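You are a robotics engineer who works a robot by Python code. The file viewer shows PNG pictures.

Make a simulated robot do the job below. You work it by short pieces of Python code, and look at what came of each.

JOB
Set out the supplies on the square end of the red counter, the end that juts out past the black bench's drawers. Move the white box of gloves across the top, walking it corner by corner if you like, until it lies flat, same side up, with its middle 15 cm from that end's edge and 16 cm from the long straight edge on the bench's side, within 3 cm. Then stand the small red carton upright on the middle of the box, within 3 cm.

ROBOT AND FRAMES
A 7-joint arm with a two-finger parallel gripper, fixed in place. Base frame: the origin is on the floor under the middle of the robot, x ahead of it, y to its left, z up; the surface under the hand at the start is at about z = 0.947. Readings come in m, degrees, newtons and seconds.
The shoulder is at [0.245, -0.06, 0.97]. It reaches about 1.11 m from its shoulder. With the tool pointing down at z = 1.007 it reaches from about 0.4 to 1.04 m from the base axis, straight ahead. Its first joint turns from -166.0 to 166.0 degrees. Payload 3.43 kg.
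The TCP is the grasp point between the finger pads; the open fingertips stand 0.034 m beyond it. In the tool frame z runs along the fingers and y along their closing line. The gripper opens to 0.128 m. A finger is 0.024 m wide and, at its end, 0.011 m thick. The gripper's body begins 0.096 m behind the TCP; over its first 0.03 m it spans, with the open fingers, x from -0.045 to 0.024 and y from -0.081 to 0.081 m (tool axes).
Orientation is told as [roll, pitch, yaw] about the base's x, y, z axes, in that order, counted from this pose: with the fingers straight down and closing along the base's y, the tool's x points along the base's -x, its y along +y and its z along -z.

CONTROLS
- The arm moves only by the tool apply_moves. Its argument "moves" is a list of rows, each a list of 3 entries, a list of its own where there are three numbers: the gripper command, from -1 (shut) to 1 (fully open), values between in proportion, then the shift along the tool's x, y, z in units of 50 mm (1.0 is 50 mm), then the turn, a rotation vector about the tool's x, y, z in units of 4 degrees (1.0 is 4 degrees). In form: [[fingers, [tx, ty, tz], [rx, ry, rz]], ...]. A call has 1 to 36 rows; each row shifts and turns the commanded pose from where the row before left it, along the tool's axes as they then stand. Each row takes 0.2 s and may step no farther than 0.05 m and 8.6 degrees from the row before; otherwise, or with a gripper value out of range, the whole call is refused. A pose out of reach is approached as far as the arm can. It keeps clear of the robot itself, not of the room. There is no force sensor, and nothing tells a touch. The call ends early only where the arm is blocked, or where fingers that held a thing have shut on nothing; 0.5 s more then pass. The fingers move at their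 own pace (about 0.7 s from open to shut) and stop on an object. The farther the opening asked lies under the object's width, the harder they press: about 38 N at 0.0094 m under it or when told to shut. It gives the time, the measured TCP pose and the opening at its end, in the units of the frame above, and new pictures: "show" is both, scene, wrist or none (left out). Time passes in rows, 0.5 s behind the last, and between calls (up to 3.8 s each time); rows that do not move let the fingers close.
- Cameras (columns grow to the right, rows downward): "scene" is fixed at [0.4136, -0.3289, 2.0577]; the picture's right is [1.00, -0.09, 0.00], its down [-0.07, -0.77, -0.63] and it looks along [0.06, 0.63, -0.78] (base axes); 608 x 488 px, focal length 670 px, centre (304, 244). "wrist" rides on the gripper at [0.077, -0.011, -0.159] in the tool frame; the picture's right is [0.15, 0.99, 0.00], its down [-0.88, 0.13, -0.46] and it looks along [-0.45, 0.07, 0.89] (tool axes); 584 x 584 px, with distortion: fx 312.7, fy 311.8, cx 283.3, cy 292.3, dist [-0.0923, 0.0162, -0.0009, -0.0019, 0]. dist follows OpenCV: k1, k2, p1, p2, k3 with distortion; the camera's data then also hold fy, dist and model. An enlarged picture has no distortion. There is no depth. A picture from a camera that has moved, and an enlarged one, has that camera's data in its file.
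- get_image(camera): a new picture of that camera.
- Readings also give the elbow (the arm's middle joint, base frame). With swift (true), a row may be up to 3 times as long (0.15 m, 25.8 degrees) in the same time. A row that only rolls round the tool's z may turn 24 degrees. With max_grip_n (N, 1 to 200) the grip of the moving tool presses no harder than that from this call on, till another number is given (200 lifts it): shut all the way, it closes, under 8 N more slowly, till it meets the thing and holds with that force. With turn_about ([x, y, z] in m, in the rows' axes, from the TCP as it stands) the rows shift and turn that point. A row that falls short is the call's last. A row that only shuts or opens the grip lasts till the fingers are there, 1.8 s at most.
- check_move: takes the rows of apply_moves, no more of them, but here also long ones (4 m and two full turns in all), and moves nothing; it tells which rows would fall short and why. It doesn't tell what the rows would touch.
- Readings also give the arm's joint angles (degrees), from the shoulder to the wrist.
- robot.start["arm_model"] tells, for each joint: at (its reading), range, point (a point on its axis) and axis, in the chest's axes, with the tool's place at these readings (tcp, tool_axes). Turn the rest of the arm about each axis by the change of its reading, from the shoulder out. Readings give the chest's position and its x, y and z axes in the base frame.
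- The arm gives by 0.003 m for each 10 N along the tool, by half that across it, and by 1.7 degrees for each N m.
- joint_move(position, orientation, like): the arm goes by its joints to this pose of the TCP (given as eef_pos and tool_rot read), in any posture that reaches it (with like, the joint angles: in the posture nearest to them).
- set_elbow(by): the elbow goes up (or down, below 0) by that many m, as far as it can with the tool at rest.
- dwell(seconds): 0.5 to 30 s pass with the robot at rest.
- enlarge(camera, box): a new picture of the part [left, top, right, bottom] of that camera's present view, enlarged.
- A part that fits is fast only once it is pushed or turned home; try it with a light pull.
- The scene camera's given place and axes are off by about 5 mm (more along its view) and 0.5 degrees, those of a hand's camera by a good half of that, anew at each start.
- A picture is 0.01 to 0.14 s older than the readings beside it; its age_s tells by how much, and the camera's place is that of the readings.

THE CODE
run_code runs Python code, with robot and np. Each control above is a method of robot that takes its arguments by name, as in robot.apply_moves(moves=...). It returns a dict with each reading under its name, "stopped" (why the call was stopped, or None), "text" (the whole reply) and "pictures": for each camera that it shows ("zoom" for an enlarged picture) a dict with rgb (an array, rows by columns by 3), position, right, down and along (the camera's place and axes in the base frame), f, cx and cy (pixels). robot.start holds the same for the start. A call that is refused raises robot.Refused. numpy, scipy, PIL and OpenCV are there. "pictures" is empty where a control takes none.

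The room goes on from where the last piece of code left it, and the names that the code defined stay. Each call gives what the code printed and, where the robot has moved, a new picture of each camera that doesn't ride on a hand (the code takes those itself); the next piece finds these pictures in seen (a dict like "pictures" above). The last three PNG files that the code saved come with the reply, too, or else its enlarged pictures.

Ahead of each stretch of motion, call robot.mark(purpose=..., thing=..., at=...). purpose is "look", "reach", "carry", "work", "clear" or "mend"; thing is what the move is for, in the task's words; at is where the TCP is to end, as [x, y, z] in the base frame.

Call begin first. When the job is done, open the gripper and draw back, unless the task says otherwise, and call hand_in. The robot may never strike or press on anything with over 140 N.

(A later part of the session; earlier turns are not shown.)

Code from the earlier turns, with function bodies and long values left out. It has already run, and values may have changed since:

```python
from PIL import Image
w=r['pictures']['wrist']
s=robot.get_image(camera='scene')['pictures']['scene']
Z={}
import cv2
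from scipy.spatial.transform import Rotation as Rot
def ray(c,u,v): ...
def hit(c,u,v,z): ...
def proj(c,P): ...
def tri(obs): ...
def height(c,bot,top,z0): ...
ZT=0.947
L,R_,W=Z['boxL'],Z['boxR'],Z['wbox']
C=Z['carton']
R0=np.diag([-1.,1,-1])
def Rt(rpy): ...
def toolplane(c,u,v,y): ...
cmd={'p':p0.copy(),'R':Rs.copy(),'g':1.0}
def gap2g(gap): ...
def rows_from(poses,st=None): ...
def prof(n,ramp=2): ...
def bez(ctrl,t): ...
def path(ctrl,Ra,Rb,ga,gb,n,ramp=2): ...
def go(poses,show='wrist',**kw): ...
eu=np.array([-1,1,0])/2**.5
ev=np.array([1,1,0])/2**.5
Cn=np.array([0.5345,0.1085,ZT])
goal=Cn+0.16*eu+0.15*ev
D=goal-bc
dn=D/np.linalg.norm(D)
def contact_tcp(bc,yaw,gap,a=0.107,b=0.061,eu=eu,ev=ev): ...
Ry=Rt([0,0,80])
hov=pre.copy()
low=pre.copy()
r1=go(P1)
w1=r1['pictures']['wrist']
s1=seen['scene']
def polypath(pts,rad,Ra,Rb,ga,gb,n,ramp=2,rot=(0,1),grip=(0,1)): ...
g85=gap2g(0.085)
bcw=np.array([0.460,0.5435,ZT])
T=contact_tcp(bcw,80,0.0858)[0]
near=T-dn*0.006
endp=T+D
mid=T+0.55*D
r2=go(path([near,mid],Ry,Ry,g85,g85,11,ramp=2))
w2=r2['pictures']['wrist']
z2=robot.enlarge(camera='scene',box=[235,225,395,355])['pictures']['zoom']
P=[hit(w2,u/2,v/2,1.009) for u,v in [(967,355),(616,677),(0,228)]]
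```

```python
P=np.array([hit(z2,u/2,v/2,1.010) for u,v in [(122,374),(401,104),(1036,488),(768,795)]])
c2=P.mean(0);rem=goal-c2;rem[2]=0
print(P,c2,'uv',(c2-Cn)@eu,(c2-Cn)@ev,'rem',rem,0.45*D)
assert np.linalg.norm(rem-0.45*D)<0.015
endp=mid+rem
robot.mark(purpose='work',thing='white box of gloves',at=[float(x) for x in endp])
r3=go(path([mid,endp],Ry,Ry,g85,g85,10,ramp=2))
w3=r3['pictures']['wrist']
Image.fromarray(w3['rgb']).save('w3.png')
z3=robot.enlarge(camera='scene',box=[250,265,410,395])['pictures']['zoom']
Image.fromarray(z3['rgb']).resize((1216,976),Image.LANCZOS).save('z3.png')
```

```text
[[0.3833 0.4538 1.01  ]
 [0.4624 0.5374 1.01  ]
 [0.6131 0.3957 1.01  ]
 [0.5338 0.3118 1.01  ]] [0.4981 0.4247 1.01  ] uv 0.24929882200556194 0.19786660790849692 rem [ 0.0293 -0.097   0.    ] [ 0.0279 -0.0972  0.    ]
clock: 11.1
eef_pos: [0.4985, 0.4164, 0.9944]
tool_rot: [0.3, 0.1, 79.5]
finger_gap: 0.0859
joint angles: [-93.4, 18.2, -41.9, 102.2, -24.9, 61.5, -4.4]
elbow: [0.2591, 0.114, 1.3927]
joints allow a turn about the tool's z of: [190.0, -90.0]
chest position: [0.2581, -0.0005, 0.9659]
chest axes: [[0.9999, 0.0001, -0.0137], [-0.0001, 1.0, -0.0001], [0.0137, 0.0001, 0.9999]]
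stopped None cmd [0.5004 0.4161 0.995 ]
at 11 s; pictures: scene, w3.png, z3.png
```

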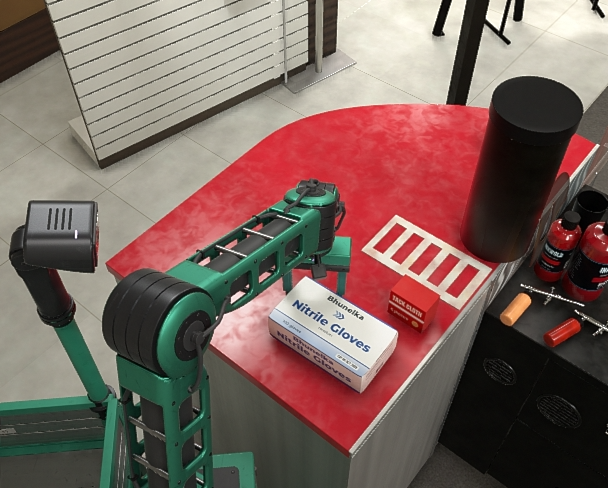

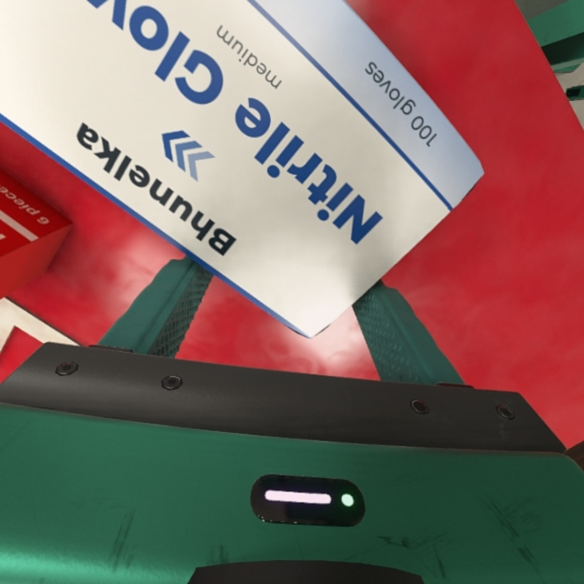

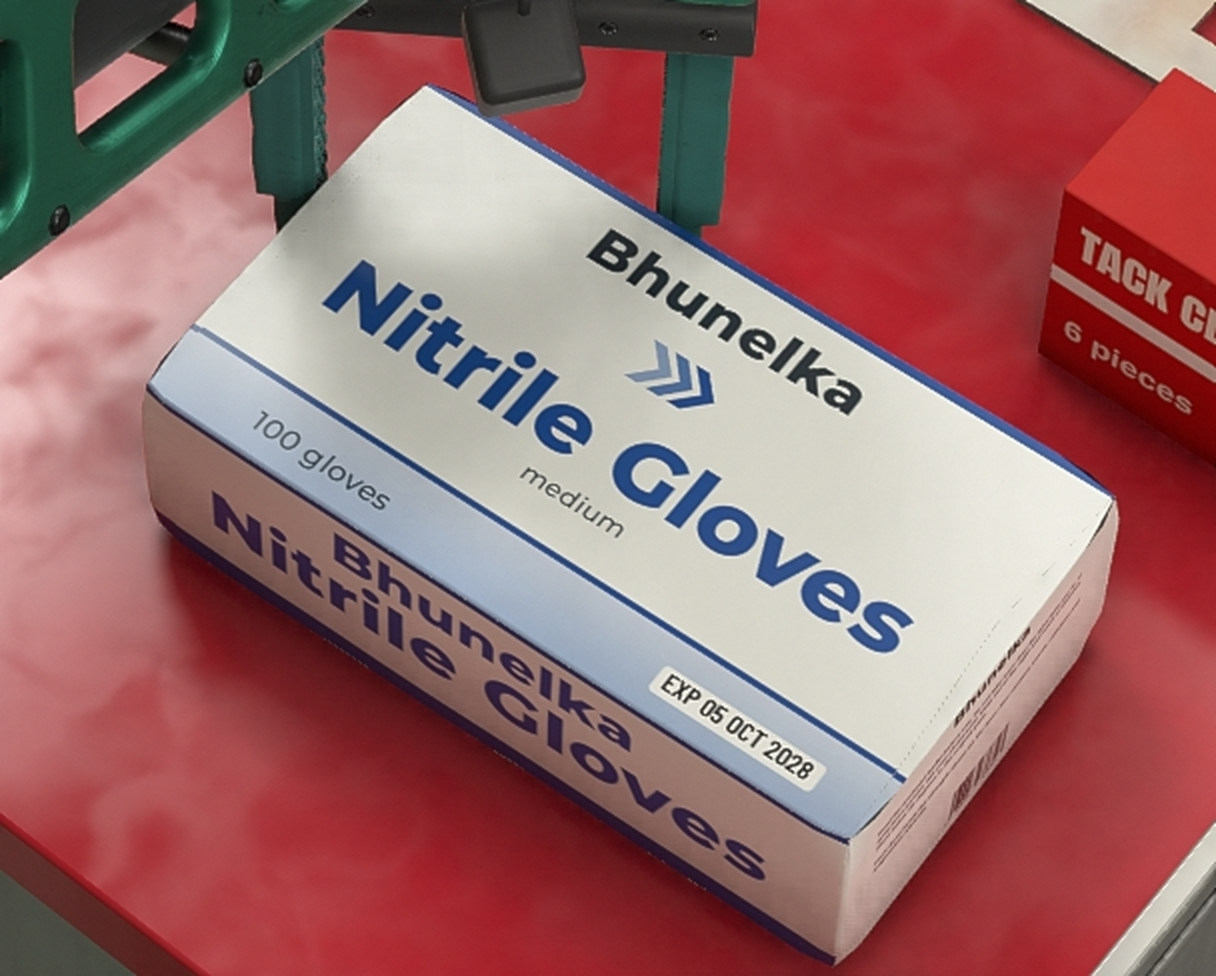

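```python
P=np.array([hit(z3,u/2,v/2,1.010) for u,v in [(147,386),(428,85),(1113,497),(848,840)]])
c3=P.mean(0)
print(P,c3,'uv',(c3-Cn)@eu,(c3-Cn)@ev,np.degrees(np.arctan2(*(P[0]+P[1]-P[2]-P[3])[[1,0]])))
Pw=[hit(w3,u,v,1.009) for u,v in [(484,173),(310,337)]]
print(Pw,Pw[0]-P[0],Pw[1]-P[1])
print('carton bottom corner',hit(w3,72,224,ZT),'edge',hit(w3,514,0,ZT),hit(w3,583,147,ZT))
cc=np.array([0.689,0.375,0])
Rc=Rt([0,0,135.3])
hc=cc+[0,0,1.085]
up=endp-dn*0.02;up[2]=1.105
PP=polypath([endp,up,cc+[0,0,1.11],hc],[0.05,0.024],Ry,Rc,g85,g85,13,ramp=2,rot=(0.18,0.97))
for q in PP: print(q[0],Rot.from_matrix(q[1]@R0.T).as_euler('xyz',degrees=True)[2].round(1))
print(robot.check_move(moves=rows_from(PP))['text'])
```

```text
[[0.4128 0.3548 1.01  ]
 [0.4908 0.44   1.01  ]
 [0.6443 0.3007 1.01  ]
 [0.5665 0.2152 1.01  ]] [0.5286 0.3276 1.01  ] uv 0.15912080537525541 0.15079798960243118 137.75989267623225
[array([0.4052, 0.3555, 1.009 ]), array([0.4844, 0.4414, 1.009 ])] [-0.0076  0.0007 -0.001 ] [-0.0064  0.0014 -0.001 ]
carton bottom corner [0.6423 0.3862 0.947 ] edge [0.367  0.2708 0.947 ] [0.2995 0.3454 0.947 ]
[0.4999 0.4177 1.0043] 80.0
[0.499  0.421  1.0228] 80.0
[0.4976 0.4258 1.0505] 80.1
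[0.4995 0.4296 1.0783] 86.5
[0.5161 0.4279 1.0999] 92.9
[0.5424 0.4206 1.1062] 99.2
[0.5693 0.4122 1.1069] 105.6
[0.5962 0.4038 1.1076] 111.9
[0.6232 0.3955 1.1083] 118.3
[0.6501 0.3871 1.109 ] 124.7
[0.6769 0.3788 1.1079] 131.0
[0.6881 0.3753 1.0943] 135.3
[0.689 0.375 1.085] 135.3
every row is in reach
at 11 s; pictures: scene
```

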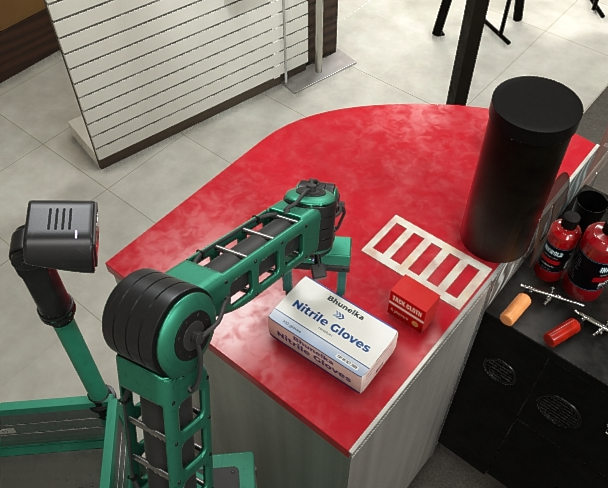

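```python
cc=np.array([0.6875,0.3755,0]);hc=cc+[0,0,1.085]
PP=polypath([endp,up,cc+[0,0,1.11],hc],[0.05,0.024],Ry,Rc,g85,g85,13,ramp=2,rot=(0.18,0.97))
robot.mark(purpose='reach',thing='small red carton',at=[0.6875,0.3755,1.0])
r4=go(PP)
w4=r4['pictures']['wrist']
Image.fromarray(w4['rgb']).resize((1168,1168),Image.LANCZOS).save('w4.png')
```

```text
clock: 14.8
eef_pos: [0.685, 0.3752, 1.0844]
tool_rot: [0.0, 0.0, 135.1]
finger_gap: 0.0858
joint angles: [-57.5, 28.1, -31.9, 70.7, -68.0, 74.8, -38.9]
elbow: [0.3962, 0.1351, 1.3534]
joints allow a turn about the tool's z of: [320.0, -140.0]
chest position: [0.2582, -0.0005, 0.9659]
chest axes: [[0.9999, 0.0, -0.0137], [0.0, 1.0, 0.0], [0.0137, 0.0, 0.9999]]
stopped None cmd [0.6875 0.3755 1.085 ]
at 15 s; pictures: scene, w4.png
```

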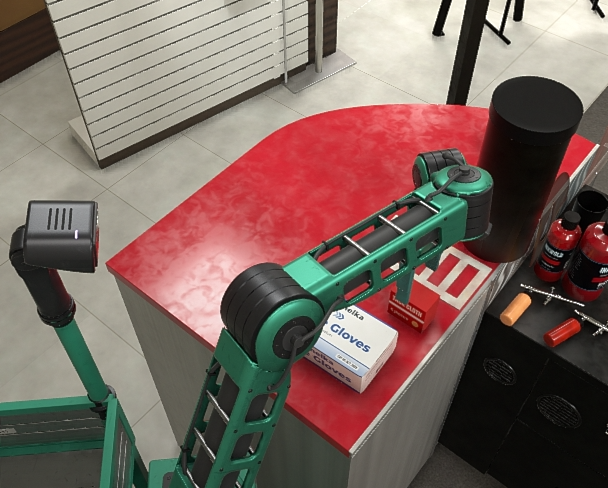

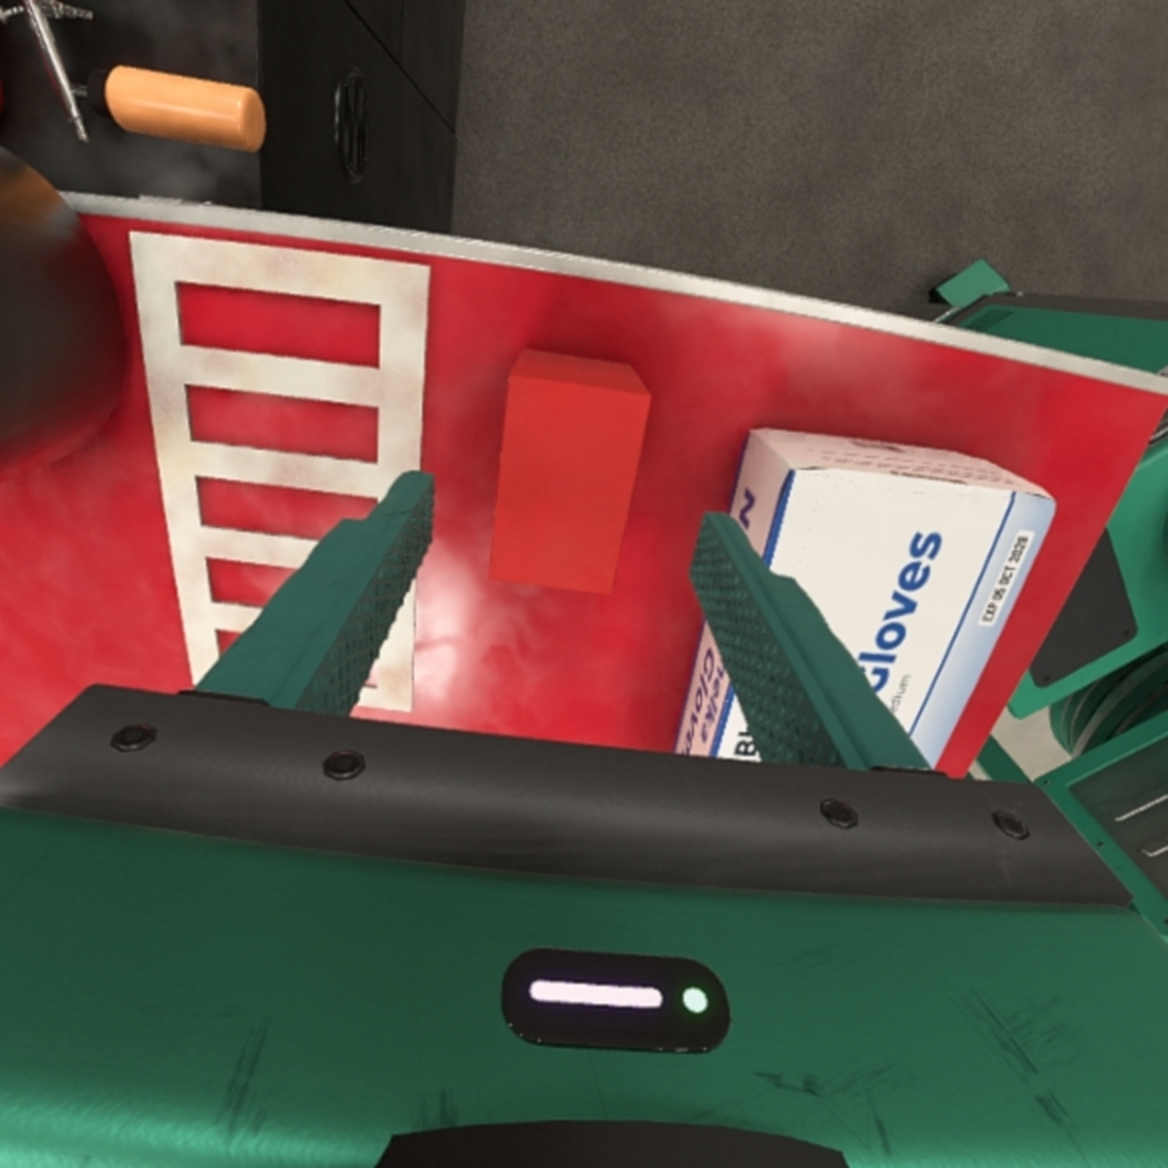

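```python
Q=np.array([hit(w4,u/2,v/2,1.021) for u,v in [(510,375),(651,395),(611,593),(490,578)]])
print(Q,Q.mean(0),[round(np.linalg.norm(Q[i]-Q[(i+1)%4]),4) for i in range(4)],np.degrees(np.arctan2(*(Q[2]+Q[3]-Q[0]-Q[1])[[1,0]])))
print('carton top',tri([(w4,255,187.5),(C,442,193)]),tri([(w4,325.5,197.5),(C,364,283)]))
print('carton bot',tri([(w4,523/2,350/2),(C,412,311)]),tri([(w4,633/2,366/2),(C,337,398)]))
print('box corners',tri([(w4,793/2,470/2),(z3,1113/2,497/2)]),tri([(w4,1055/2,501/2),(z3,424,420)]))
print('stencil',tri([(w4,215,133),(C,545,270)]))
a=hit(w4,793/2,470/2,1.009);b=hit(w4,1055/2,501/2,1.009);k=hit(w4,1168/2,394/2,ZT)
cw=(a+b+Pw[0]+Pw[1])/4
print(a,b,'corner',k,'centre',cw,(cw-k)@eu,(cw-k)@ev)
# finger tip midpoint as seen by the wrist camera
print((hit(w4,433/2,475/2,1.0504)+hit(w4,434/2,532/2,1.0504)+hit(w4,704/2,513/2,1.0504)+hit(w4,689/2,573/2,1.0504))/4)
zz=robot.enlarge(camera='wrist',box=[350,195,545,390])['pictures']['zoom'];Z['w4b']=zz
Image.fromarray(zz['rgb']).resize((1168,1168),Image.LANCZOS).save('w4b.png')
```

```text
[[0.7323 0.3645 1.021 ]
 [0.698  0.3293 1.021 ]
 [0.6423 0.385  1.021 ]
 [0.6763 0.4196 1.021 ]] [0.6872 0.3746 1.021 ] [np.float64(0.0491), np.float64(0.0788), np.float64(0.0486), np.float64(0.0786)] 135.26460285938094
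carton top (array([0.7343, 0.3627, 1.024 ]), [array([-0.1, -3.3]), array([-5.5, -3.3])]) (array([0.7001, 0.3284, 1.0243]), [array([ 0.1, -2.5]), array([-4.1, -2.7])])
carton bot (array([0.7348, 0.3628, 0.9494]), [array([-0.2, -3. ]), array([-6.4, -3.4])]) (array([0.7   , 0.3275, 0.9523]), [array([ 0. , -2.5]), array([-5.2, -3.1])])
box corners (array([0.6424, 0.2996, 1.0139]), [array([ 0.4, -2.1]), array([-2.6, -2.2])]) (array([0.5652, 0.2149, 1.0126]), [array([ 0.4, -1.7]), array([-2.2, -2. ])])
stencil (array([0.7857, 0.3732, 0.9522]), [array([-0.9, -3. ]), array([-6.6, -1.7])])
[0.6389 0.3    1.009 ] [0.5612 0.2138 1.009 ] corner [0.5322 0.114  0.947 ] centre [0.5224 0.3277 1.009 ] 0.15804707164449266 0.144206804080507
[0.686  0.3746 1.0504]
at 15 s; pictures: w4b.png
```

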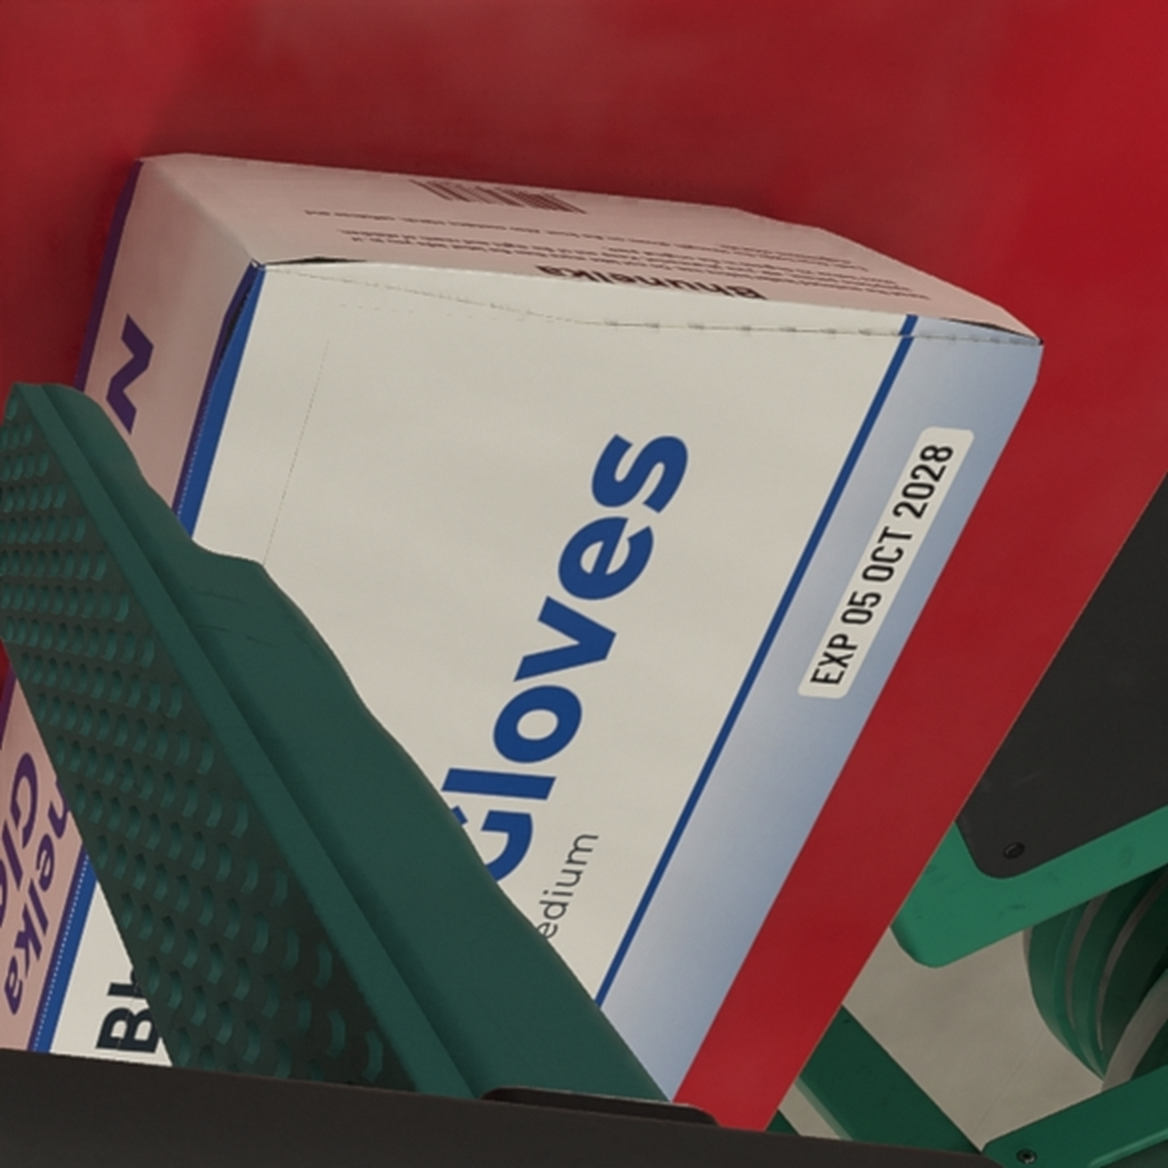

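```python
def projN(c,P):
    q=P-c['position'];q=np.stack([q@c['right'],q@c['down'],q@c['along']],-1)
    if 'dist' in c:
        K=np.array([[c['f'],0,c['cx']],[0,c['fy'],c['cy']],[0,0,1]])
        return cv2.projectPoints(q.reshape(-1,3),np.zeros(3),np.zeros(3),K,np.array(c['dist']))[0].reshape(P.shape[:-1]+(2,))
    return np.stack([c['cx']+c['f']*q[...,0]/q[...,2],c['cy']+c['f']*q[...,1]/q[...,2]],-1)
def ortho(c,cen,z,hu=0.125,hv=0.08,res=0.0004):
    U,V=np.meshgrid(np.arange(hu,-hu,-res),np.arange(hv,-hv,-res))
    P=np.array([cen[0],cen[1],z])+U[...,None]*eu+V[...,None]*ev
    m=projN(c,P).astype(np.float32)
    return cv2.remap(c['rgb'],m[...,0],m[...,1],cv2.INTER_CUBIC),m
sift=cv2.SIFT_create()
def match(ca,cb,cena,cenb,z):
    A,ma=ortho(ca,cena,z);B,mb=ortho(cb,cenb,z)
    ka,da=sift.detectAndCompute(cv2.cvtColor(A,cv2.COLOR_RGB2GRAY),None);kb,db=sift.detectAndCompute(cv2.cvtColor(B,cv2.COLOR_RGB2GRAY),None)
    ms=[m for m,n in cv2.BFMatcher().knnMatch(da,db,k=2) if m.distance<0.7*n.distance]
    pa=np.array([ka[m.queryIdx].pt for m in ms]);pb=np.array([kb[m.trainIdx].pt for m in ms])
    M,inl=cv2.estimateAffinePartial2D(pa,pb,ransacReprojThreshold=2.5);inl=inl[:,0]>0
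    Ps=np.array([tri([(ca,*ma[int(round(a[1])),int(round(a[0]))]),(cb,*mb[int(round(b[1])),int(round(b[0]))])])[0] for a,b in zip(pa[inl],pb[inl])])
    return inl.sum(),np.hypot(M[0,0],M[0,1]),np.median(Ps[:,2]),Ps[:,2].std()
print('w3-z3',match(w3,z3,cw,cw,1.013))
print('w4-z3',match(Z['w4b'],z3,cw,cw,1.013))
print('w4-w3',match(Z['w4b'],w3,cw,cw,1.013))
print('W-w1',match(W,w1,bcw,bcw,1.013))
print('w1-scene',match(w1,Z['box'],bcw,bcw,1.013))
for z_ in (1.009,1.013,1.017): print('scale w1->w3 at',z_,match(w1,w3,bcw,cw,z_)[:2])
```

```text
w3-z3 (np.int64(152), np.float64(1.0005500382824357), np.float64(1.0116372947085999), np.float64(0.0037571094673606994))
w4-z3 (np.int64(58), np.float64(1.0026431470455512), np.float64(1.0141764130648934), np.float64(0.00023010268150595493))
w4-w3 (np.int64(10), np.float64(1.0000682989704797), np.float64(1.01047161156343), np.float64(0.00017124689720840748))
W-w1 (np.int64(66), np.float64(1.0054187931858352), np.float64(1.0087062787210392), np.float64(0.0005859515975099229))
w1-scene (np.int64(137), np.float64(0.9949098912117158), np.float64(1.0109002089768768), np.float64(0.0010604376749266933))
scale w1->w3 at 1.009 (np.int64(142), np.float64(1.0079105280865153))
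scale w1->w3 at 1.013 (np.int64(156), np.float64(0.9963473599523149))
scale w1->w3 at 1.017 (np.int64(142), np.float64(0.9843129643569035))
at 15 s; pictures: none, as the robot has not moved
```

```python
gp=np.array([0.6887,0.3755,1.001])
robot.mark(purpose='reach',thing='small red carton',at=[float(x) for x in gp])
PP=path([hc,gp],Rc,Rc,g85,g85,5,ramp=1)+[(gp,Rc,-1.0)]
r5=go(PP,max_grip_n=14)
w5=r5['pictures']['wrist']
Image.fromarray(w5['rgb']).save('w5.png')
```

```text
clock: 19.9
eef_pos: [0.6856, 0.3746, 1.0]
tool_rot: [-0.2, -0.1, 134.9]
finger_gap: 0.0492
joint angles: [-72.0, 32.8, -52.6, 83.2, -60.6, 60.6, -53.2]
elbow: [0.3562, 0.1854, 1.3354]
joints allow a turn about the tool's z of: [310.0, -130.0]
chest position: [0.2582, -0.0005, 0.9659]
chest axes: [[0.9999, 0.0, -0.0137], [0.0, 1.0, 0.0], [0.0137, 0.0, 0.9999]]
stopped None cmd [0.6887 0.3755 1.001 ]
at 20 s; pictures: scene, w5.png
```

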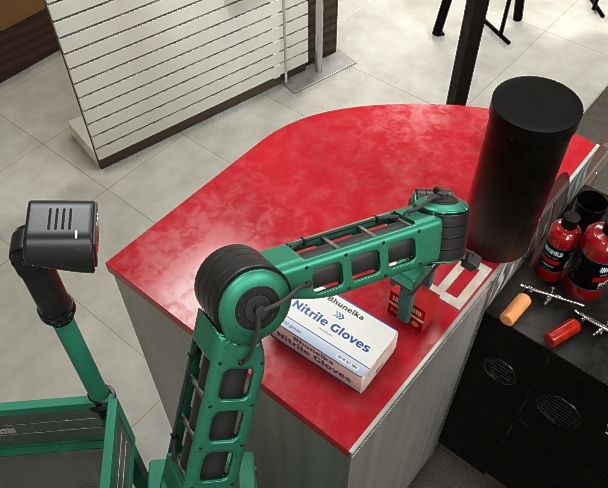

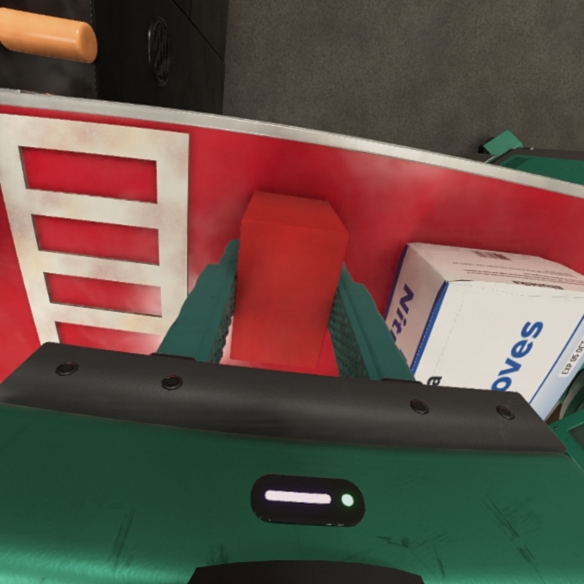

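```python
pl=gp+[-0.1643,-0.0468,0.0632]
Rp=Rt([0,0,137.8])
a=gp+[0,0,0.105];b=pl.copy();b[2]=a[2]
pre_pl=pl+[0,0,0.006]
PP=polypath([gp,a,b,pre_pl],[0.045,0.03],Rc,Rp,-1,-1,14,ramp=2)+[(pl+[0,0,0.002],Rp,-1.0),(pl,Rp,-1.0)]
ck=robot.check_move(moves=rows_from(PP))['text'];print(ck)
assert 'every row is in reach' in ck
robot.mark(purpose='carry',thing='small red carton',at=[float(x) for x in pl])
r6=go(PP)
w6=r6['pictures']['wrist']
Image.fromarray(w6['rgb']).resize((1168,1168),Image.LANCZOS).save('w6.png')
z6=robot.enlarge(camera='scene',box=[250,265,410,395])['pictures']['zoom']
Image.fromarray(z6['rgb']).resize((1216,976),Image.LANCZOS).save('z6.png')
```

```text
every row is in reach
clock: 23.7
eef_pos: [0.5551, 0.339, 1.1071]
tool_rot: [0.2, -0.1, 137.0]
finger_gap: 0.0165
joint angles: [-98.1, 16.3, -66.2, 93.0, -55.8, 72.5, -49.7]
elbow: [0.2622, 0.0884, 1.404]
joints allow a turn about the tool's z of: [260.0, -130.0]
chest position: [0.2579, -0.0005, 0.9659]
chest axes: [[0.9999, 0.0, -0.0134], [0.0, 1.0, -0.0001], [0.0134, 0.0001, 0.9999]]
stopped in row 11: the held thing left the tool; the commanded pose is now the measured one
stopped stopped in row 11: the held thing left the tool; the commanded pose is now the measured one cmd [0.5244 0.3287 1.0642]
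at 24 s; pictures: scene, w6.png, z6.png
```

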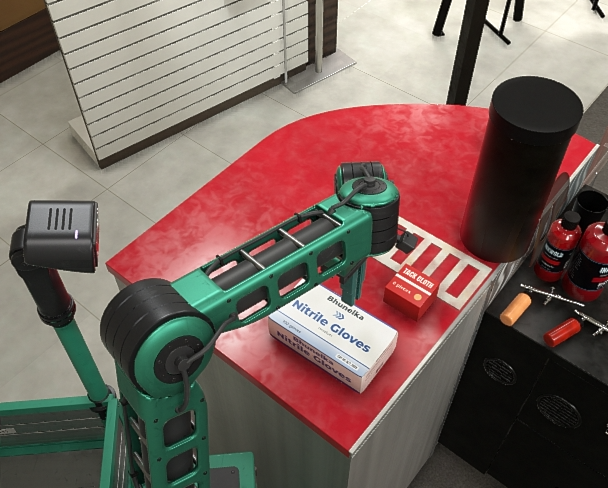

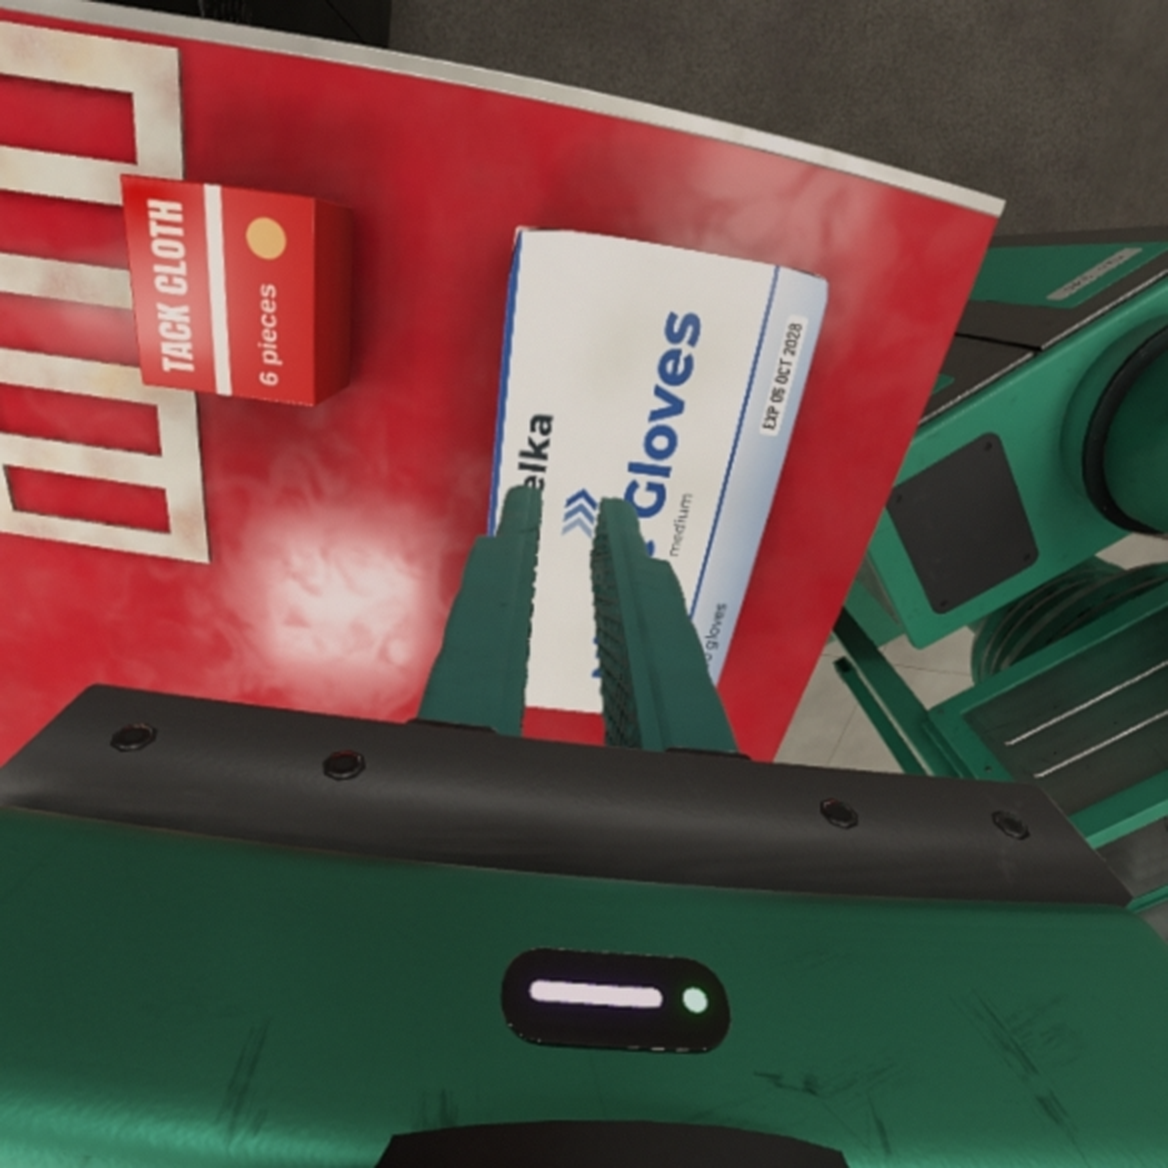

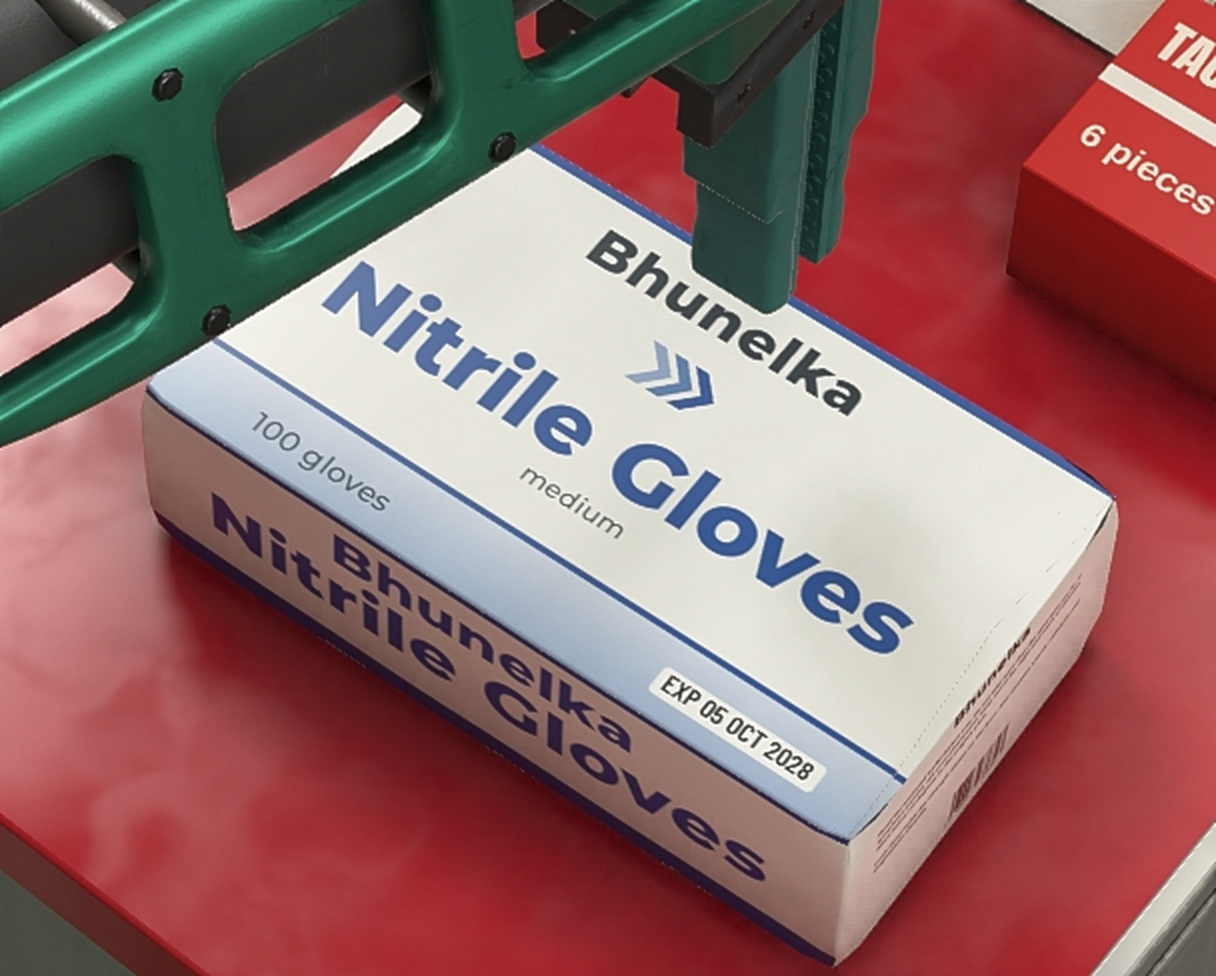

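```python
cmd['p']=np.array(r6['eef_pos']);cmd['R']=Rt(r6['tool_rot'])
zc=robot.enlarge(camera='scene',box=[365,250,465,330])['pictures']['zoom']
Image.fromarray(zc['rgb']).resize((1216,976),Image.LANCZOS).save('zc.png')
zw=robot.enlarge(camera='wrist',box=[40,65,200,225])['pictures']['zoom']
Image.fromarray(zw['rgb']).resize((1168,1168),Image.LANCZOS).save('zw.png')
zy=robot.enlarge(camera='scene',box=[310,65,608,315])['pictures']['zoom']
Image.fromarray(zy['rgb']).resize((1216,976),Image.LANCZOS).save('zy.png')
```

```text
at 24 s; pictures: zc.png, zw.png, zy.png
```

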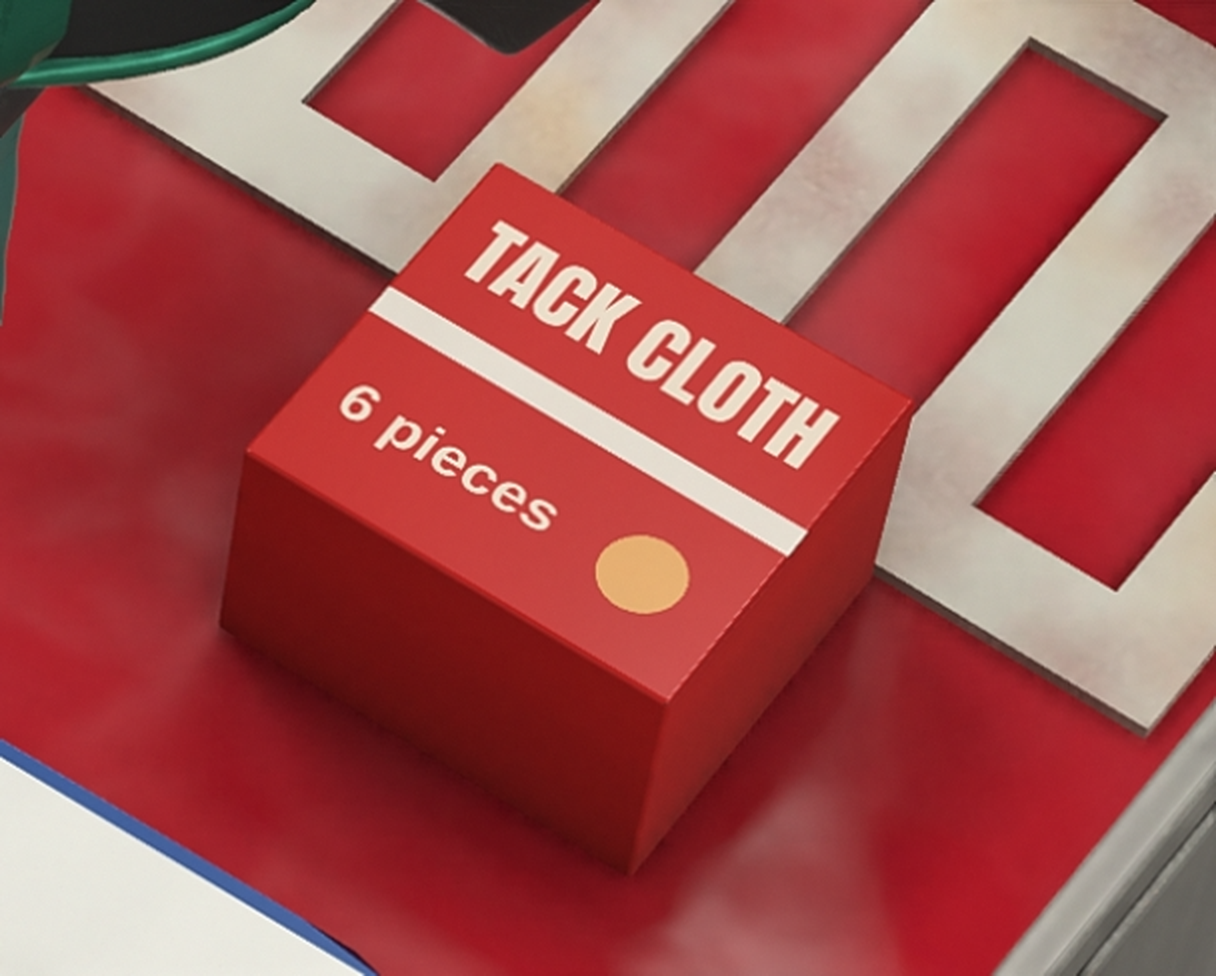

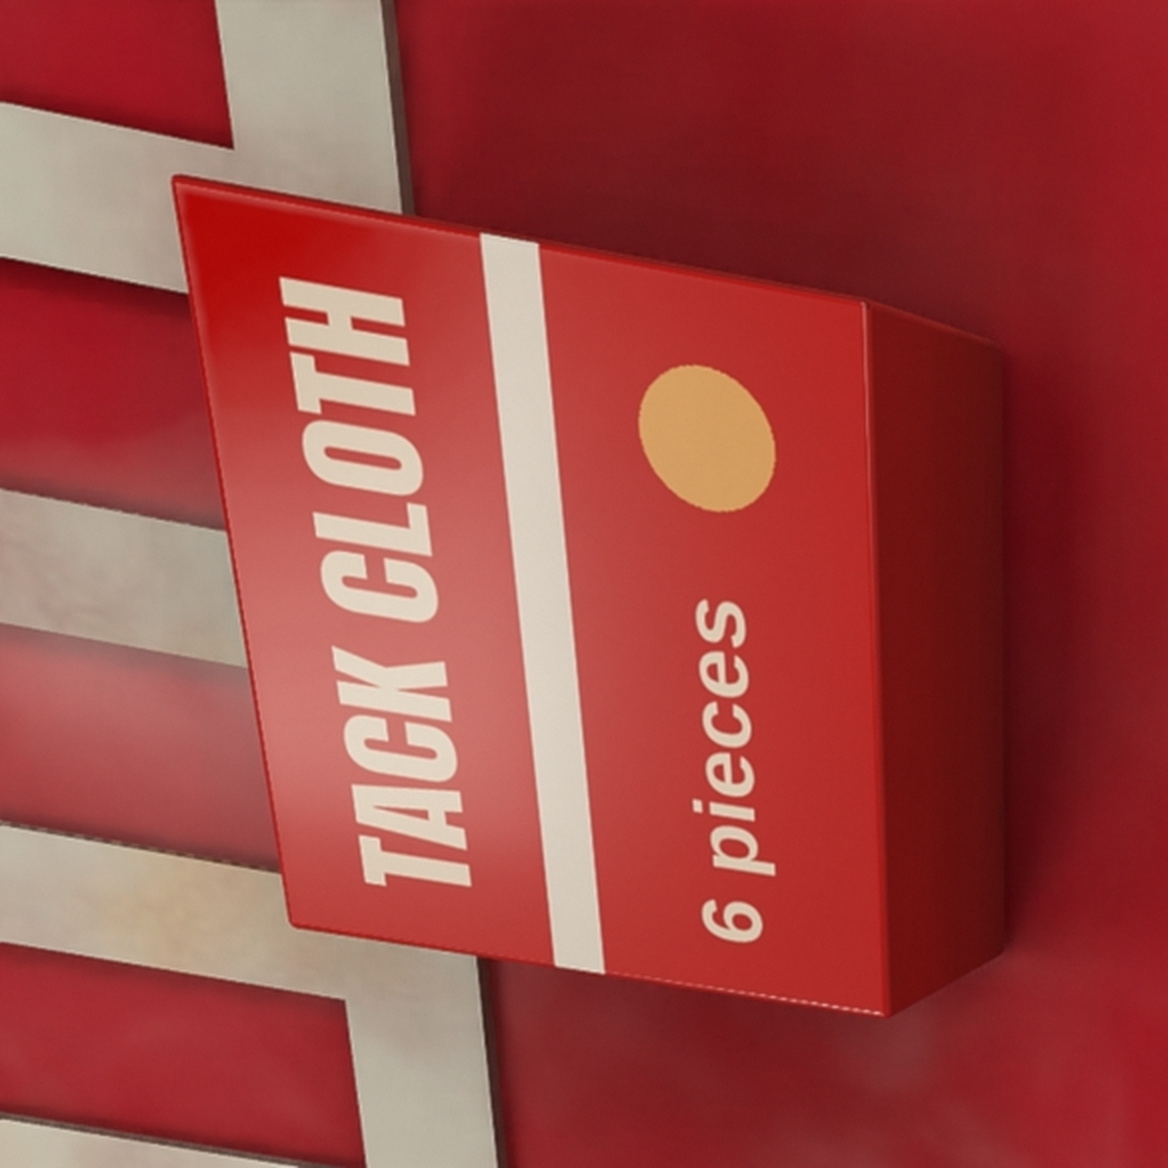

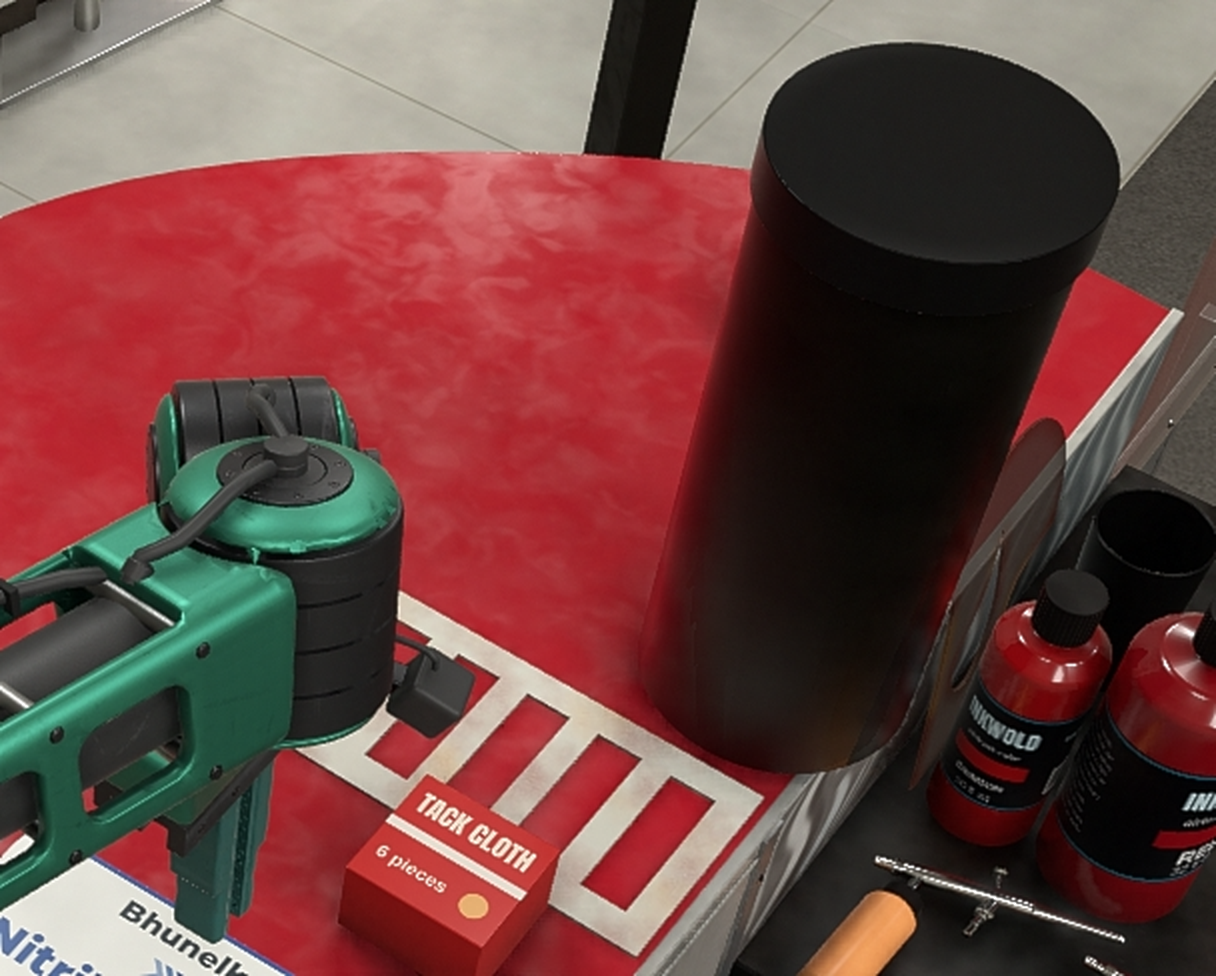

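```python
from scipy.optimize import least_squares
ps=[(247,450),(497,163),(913,402),(668,702)];pw=[(888,1017),(291,925),(173,176),(866,302)]
for nm,c,pp in(('scene',zc,ps),('wrist',zw,pw)):
    Q=np.array([hit(c,u/2,v/2,0.997) for u,v in pp])
    print(nm,Q,Q.mean(0),[round(np.linalg.norm(Q[i]-Q[(i+1)%4]),4) for i in range(4)],np.degrees(np.arctan2(*(Q[1]+Q[2]-Q[0]-Q[3])[[1,0]])),np.degrees(np.arctan2(*(Q[0]+Q[1]-Q[2]-Q[3])[[1,0]])))
print([tri([(zc,a[0]/2,a[1]/2),(zw,b[0]/2,b[1]/2)])[0] for a,b in zip(ps,pw)])
print('stencil corner now/before',hit(zc,1145/2,731/2,0.949),hit(C,545,270,0.949))
def circ(P):
    P=np.array(P)[:,:2];r=least_squares(lambda x:np.linalg.norm(P-x[:2],axis=1)-x[2],[0.9,0.56,0.08]);return r.x
print('base',circ([hit(zy,u/2,v/2,ZT) for u,v in [(641,670),(660,715),(720,757),(790,772),(860,762),(910,725)]]))
for z_ in (1.25,1.3,1.35): print(z_,circ([hit(zy,u/2,v/2,z_) for u,v in [(763,130),(820,60),(910,42),(1050,80),(1120,170),(1070,245),(970,263),(830,222)]]))
am=robot.start['arm_model'];CP=np.array(robot.start['chest position']);CA=np.array(robot.start['chest axes']).T
AX=np.array(am['axis']);AX/=np.linalg.norm(AX,axis=1)[:,None];PT=np.array(am['point']);Q0=np.array(am['at']);RG=np.array(am['range'])
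def fk(q):
    R=np.eye(3);t=np.zeros(3);pts=[];axs=[]
    for i in range(7):
        pts.append(CP+CA@(R@PT[i]+t));axs.append(CA@R@AX[i])
        Ri=Rot.from_rotvec(AX[i]*np.radians(q[i]-Q0[i])).as_matrix()
        t=t+R@(PT[i]-Ri@PT[i]);R=R@Ri
    return CP+CA@(R@np.array(am['tcp'])+t),CA@R@np.array(am['tool_axes']).T,np.array(pts),np.array(axs)
for r in (r1,r4,r6):
    p,R,pts,axs=fk(r['joint angles']);print(p-r['eef_pos'],np.degrees(Rot.from_matrix(R.T@Rt(r['tool_rot'])).magnitude()),pts[3]-r['elbow'])
print(pts,axs)
```

```text
scene [[0.6424 0.4096 0.997 ]
 [0.6931 0.4628 0.997 ]
 [0.7503 0.4088 0.997 ]
 [0.6995 0.3558 0.997 ]] [0.6963 0.4093 0.997 ] [np.float64(0.0734), np.float64(0.0786), np.float64(0.0734), np.float64(0.0784)] 46.27864701808451 136.68193263772886
wrist [[0.6371 0.4114 0.997 ]
 [0.6884 0.4655 0.997 ]
 [0.746  0.4109 0.997 ]
 [0.6948 0.3569 0.997 ]] [0.6916 0.4112 0.997 ] [np.float64(0.0746), np.float64(0.0794), np.float64(0.0743), np.float64(0.0793)] 46.523326806315836 136.56715282026676
[array([0.6391, 0.4077, 1.002 ]), array([0.6984, 0.4843, 0.9677]), array([0.7536, 0.4175, 0.9832]), array([0.6983, 0.3581, 0.9928])]
stencil corner now/before [0.7884 0.3739 0.949 ] [0.789  0.3743 0.949 ]
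base [0.9134 0.5579 0.0772]
1.25 [0.9444 0.6242 0.083 ]
1.3 [0.9115 0.5652 0.0779]
1.35 [0.8787 0.5062 0.0728]
[-0.0152 -0.0008  0.0054] 0.9555674615605022 [ 0.0027  0.0005 -0.0009]
[-0.0155 -0.0003  0.0096] 0.7812498414759599 [-0.0007 -0.      0.0017]
[-0.0155  0.0002  0.0055] 0.750638155599864 [ 0.0001 -0.001  -0.0017]
[[ 0.2451 -0.0604  0.8196]
 [ 0.2452 -0.0604  0.9696]
 [ 0.2397 -0.0224  1.1007]
 [ 0.2623  0.0874  1.4023]
 [ 0.5334  0.2581  1.3898]
 [ 0.5373  0.3402  1.3636]
 [ 0.5379  0.3399  1.2936]] [[ 0.      0.     -1.    ]
 [-0.99   -0.1414 -0.    ]
 [-0.0397  0.2778  0.9598]
 [-0.5235  0.8124 -0.2569]
 [-0.005  -0.3044 -0.9525]
 [-0.9989  0.0453 -0.0092]
 [ 0.009  -0.0042 -0.9999]]
at 24 s; pictures: none, as the robot has not moved
```

```python
H=Z['hand']
for nm,px in dict(camL=(148,250),camTop=(180,222),camBot=(182,288),rb_tl=(390,262),rb_tr=(424,262),rb_br=(428,335),rb_bl=(390,338),j6l=(222,90),j6r=(385,90),cab=(406,130)).items():
    print(nm,[toolplane(H,*px,y) for y in (-0.03,-0.011,0.01)])
ims=[]
for im,r in ((r6,r6),):
    pass
sc=robot.enlarge(camera='scene',box=[270,150,440,310])['pictures']['zoom']
im=np.ascontiguousarray(cv2.resize(sc['rgb'],None,fx=2,fy=2,interpolation=cv2.INTER_CUBIC))
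for q in [(0.077,-0.011,-0.159),(-0.08,0,-0.13),(0,0,-0.25),(0,0,-0.18),(0,0,0.034)]:
    u=proj(sc,cmd['p']+cmd['R']@np.array(q))*2;cv2.circle(im,(int(u[0]),int(u[1])),6,(255,255,0),2)
Image.fromarray(im).save('hand2.png')
def toolR(head,pitch,camup=True):
    # fingers point along heading, pitch below the horizontal
    h=np.radians(head);p=np.radians(pitch)
    z=np.array([np.cos(h)*np.cos(p),np.sin(h)*np.cos(p),-np.sin(p)])
    x=np.array([np.cos(h)*np.sin(p),np.sin(h)*np.sin(p),np.cos(p)])*(1 if camup else -1)
    return np.stack([x,np.cross(z,x),z],1)
kc=np.array([0.692,0.411,0.972]);kh=46.5
def plan(th,psi,camup):
    Rg=toolR(kh,90+th,camup);G=kc-Rg[:,2]*0.0205
    Rp=toolR(psi,th,camup);Pp=np.array([0.523,0.328,ZT+0.0635+0.0372])-Rp[:,2]*0.0205
    return G,Rg,Pp,Rp
for camup in (True,False):
  for psi in (20,5,-15,-42):
    G,Rg,Pp,Rp=plan(18,psi,camup)
    pg=G-Rg[:,2]*0.08
    A=path([cmd['p'],pg+[0,0,0.04],pg],cmd['R'],Rg,-0.7,1,13)
    A+=path([pg,G],Rg,Rg,1,1,2,ramp=0)
    B=polypath([G,G+[0,0,0.12],[Pp[0],Pp[1],G[2]+0.12],Pp],[0.05,0.03],Rg,Rp,1,1,21,ramp=0,rot=(0.12,0.9))
    try: print(camup,psi,robot.check_move(moves=rows_from(A+B))['text'])
    except Exception as e: print(camup,psi,'ERR',e)
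```

```text
camL [array([ 0.0872, -0.03  , -0.1863]), array([ 0.093 , -0.011 , -0.1708]), array([ 0.0994,  0.01  , -0.1536])]
camTop [array([ 0.0665, -0.03  , -0.2035]), array([ 0.0718, -0.011 , -0.1883]), array([ 0.0777,  0.01  , -0.1716])]
camBot [array([ 0.0759, -0.03  , -0.1589]), array([ 0.0814, -0.011 , -0.1428]), array([ 0.0875,  0.01  , -0.1249])]
rb_tl [array([-0.0372, -0.03  , -0.1678]), array([-0.0342, -0.011 , -0.1519]), array([-0.031 ,  0.01  , -0.1343])]
rb_tr [array([-0.0552, -0.03  , -0.1663]), array([-0.0527, -0.011 , -0.1504]), array([-0.0499,  0.01  , -0.1327])]
rb_br [array([-0.0502, -0.03  , -0.1135]), array([-0.0475, -0.011 , -0.0963]), array([-0.0446,  0.01  , -0.0773])]
rb_bl [array([-0.0289, -0.03  , -0.1131]), array([-0.0257, -0.011 , -0.0959]), array([-0.0223,  0.01  , -0.0769])]
j6l [array([ 0.0275, -0.03  , -0.2828]), array([ 0.0319, -0.011 , -0.2696]), array([ 0.0368,  0.01  , -0.2549])]
j6r [array([-0.0514, -0.03  , -0.2774]), array([-0.0488, -0.011 , -0.264 ]), array([-0.0459,  0.01  , -0.2492])]
cab [array([-0.0582, -0.03  , -0.2528]), array([-0.0557, -0.011 , -0.2389]), array([-0.053 ,  0.01  , -0.2234])]
True 20 every row is in reach
True 5 every row is in reach
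True -15 would fall short: row 25, 27, 28, 29, 30, 31, 32, 33, 34, 35, 36 (row 25: the arm would meet the robot's body; short by 0.014 m and 5.0 degrees; no clear posture reaches the last pose from here; it does with the tool turned by [4.0, -1.0, 14.0] degrees about the base axes)
True -42 would fall short: row 27, 29, 30, 31, 32, 33, 34, 35, 36 (row 27: the arm would meet the robot's body; short by 0.016 m and 7.0 degrees; no clear posture reaches the last pose from here; it does with the tool turned by [-7.0, 6.0, -29.0] degrees about the base axes)
False 20 every row is in reach
False 5 every row is in reach
False -15 would fall short: row 34 (row 34: the arm would meet the robot's body; short by 0.012 m and 4.0 degrees; no clear posture reaches the last pose from here; it does with the tool turned by [4.0, 14.0, 0.0] degrees about the base axes)
False -42 would fall short: row 30, 31, 32, 33, 34 (row 30: the arm would meet the robot's body; short by 0.016 m and 7.0 degrees; no clear posture reaches the last pose from here; it does with the tool turned by [-7.0, 6.0, -29.0] degrees about the base axes)
at 24 s; pictures: scene, hand2.png
```

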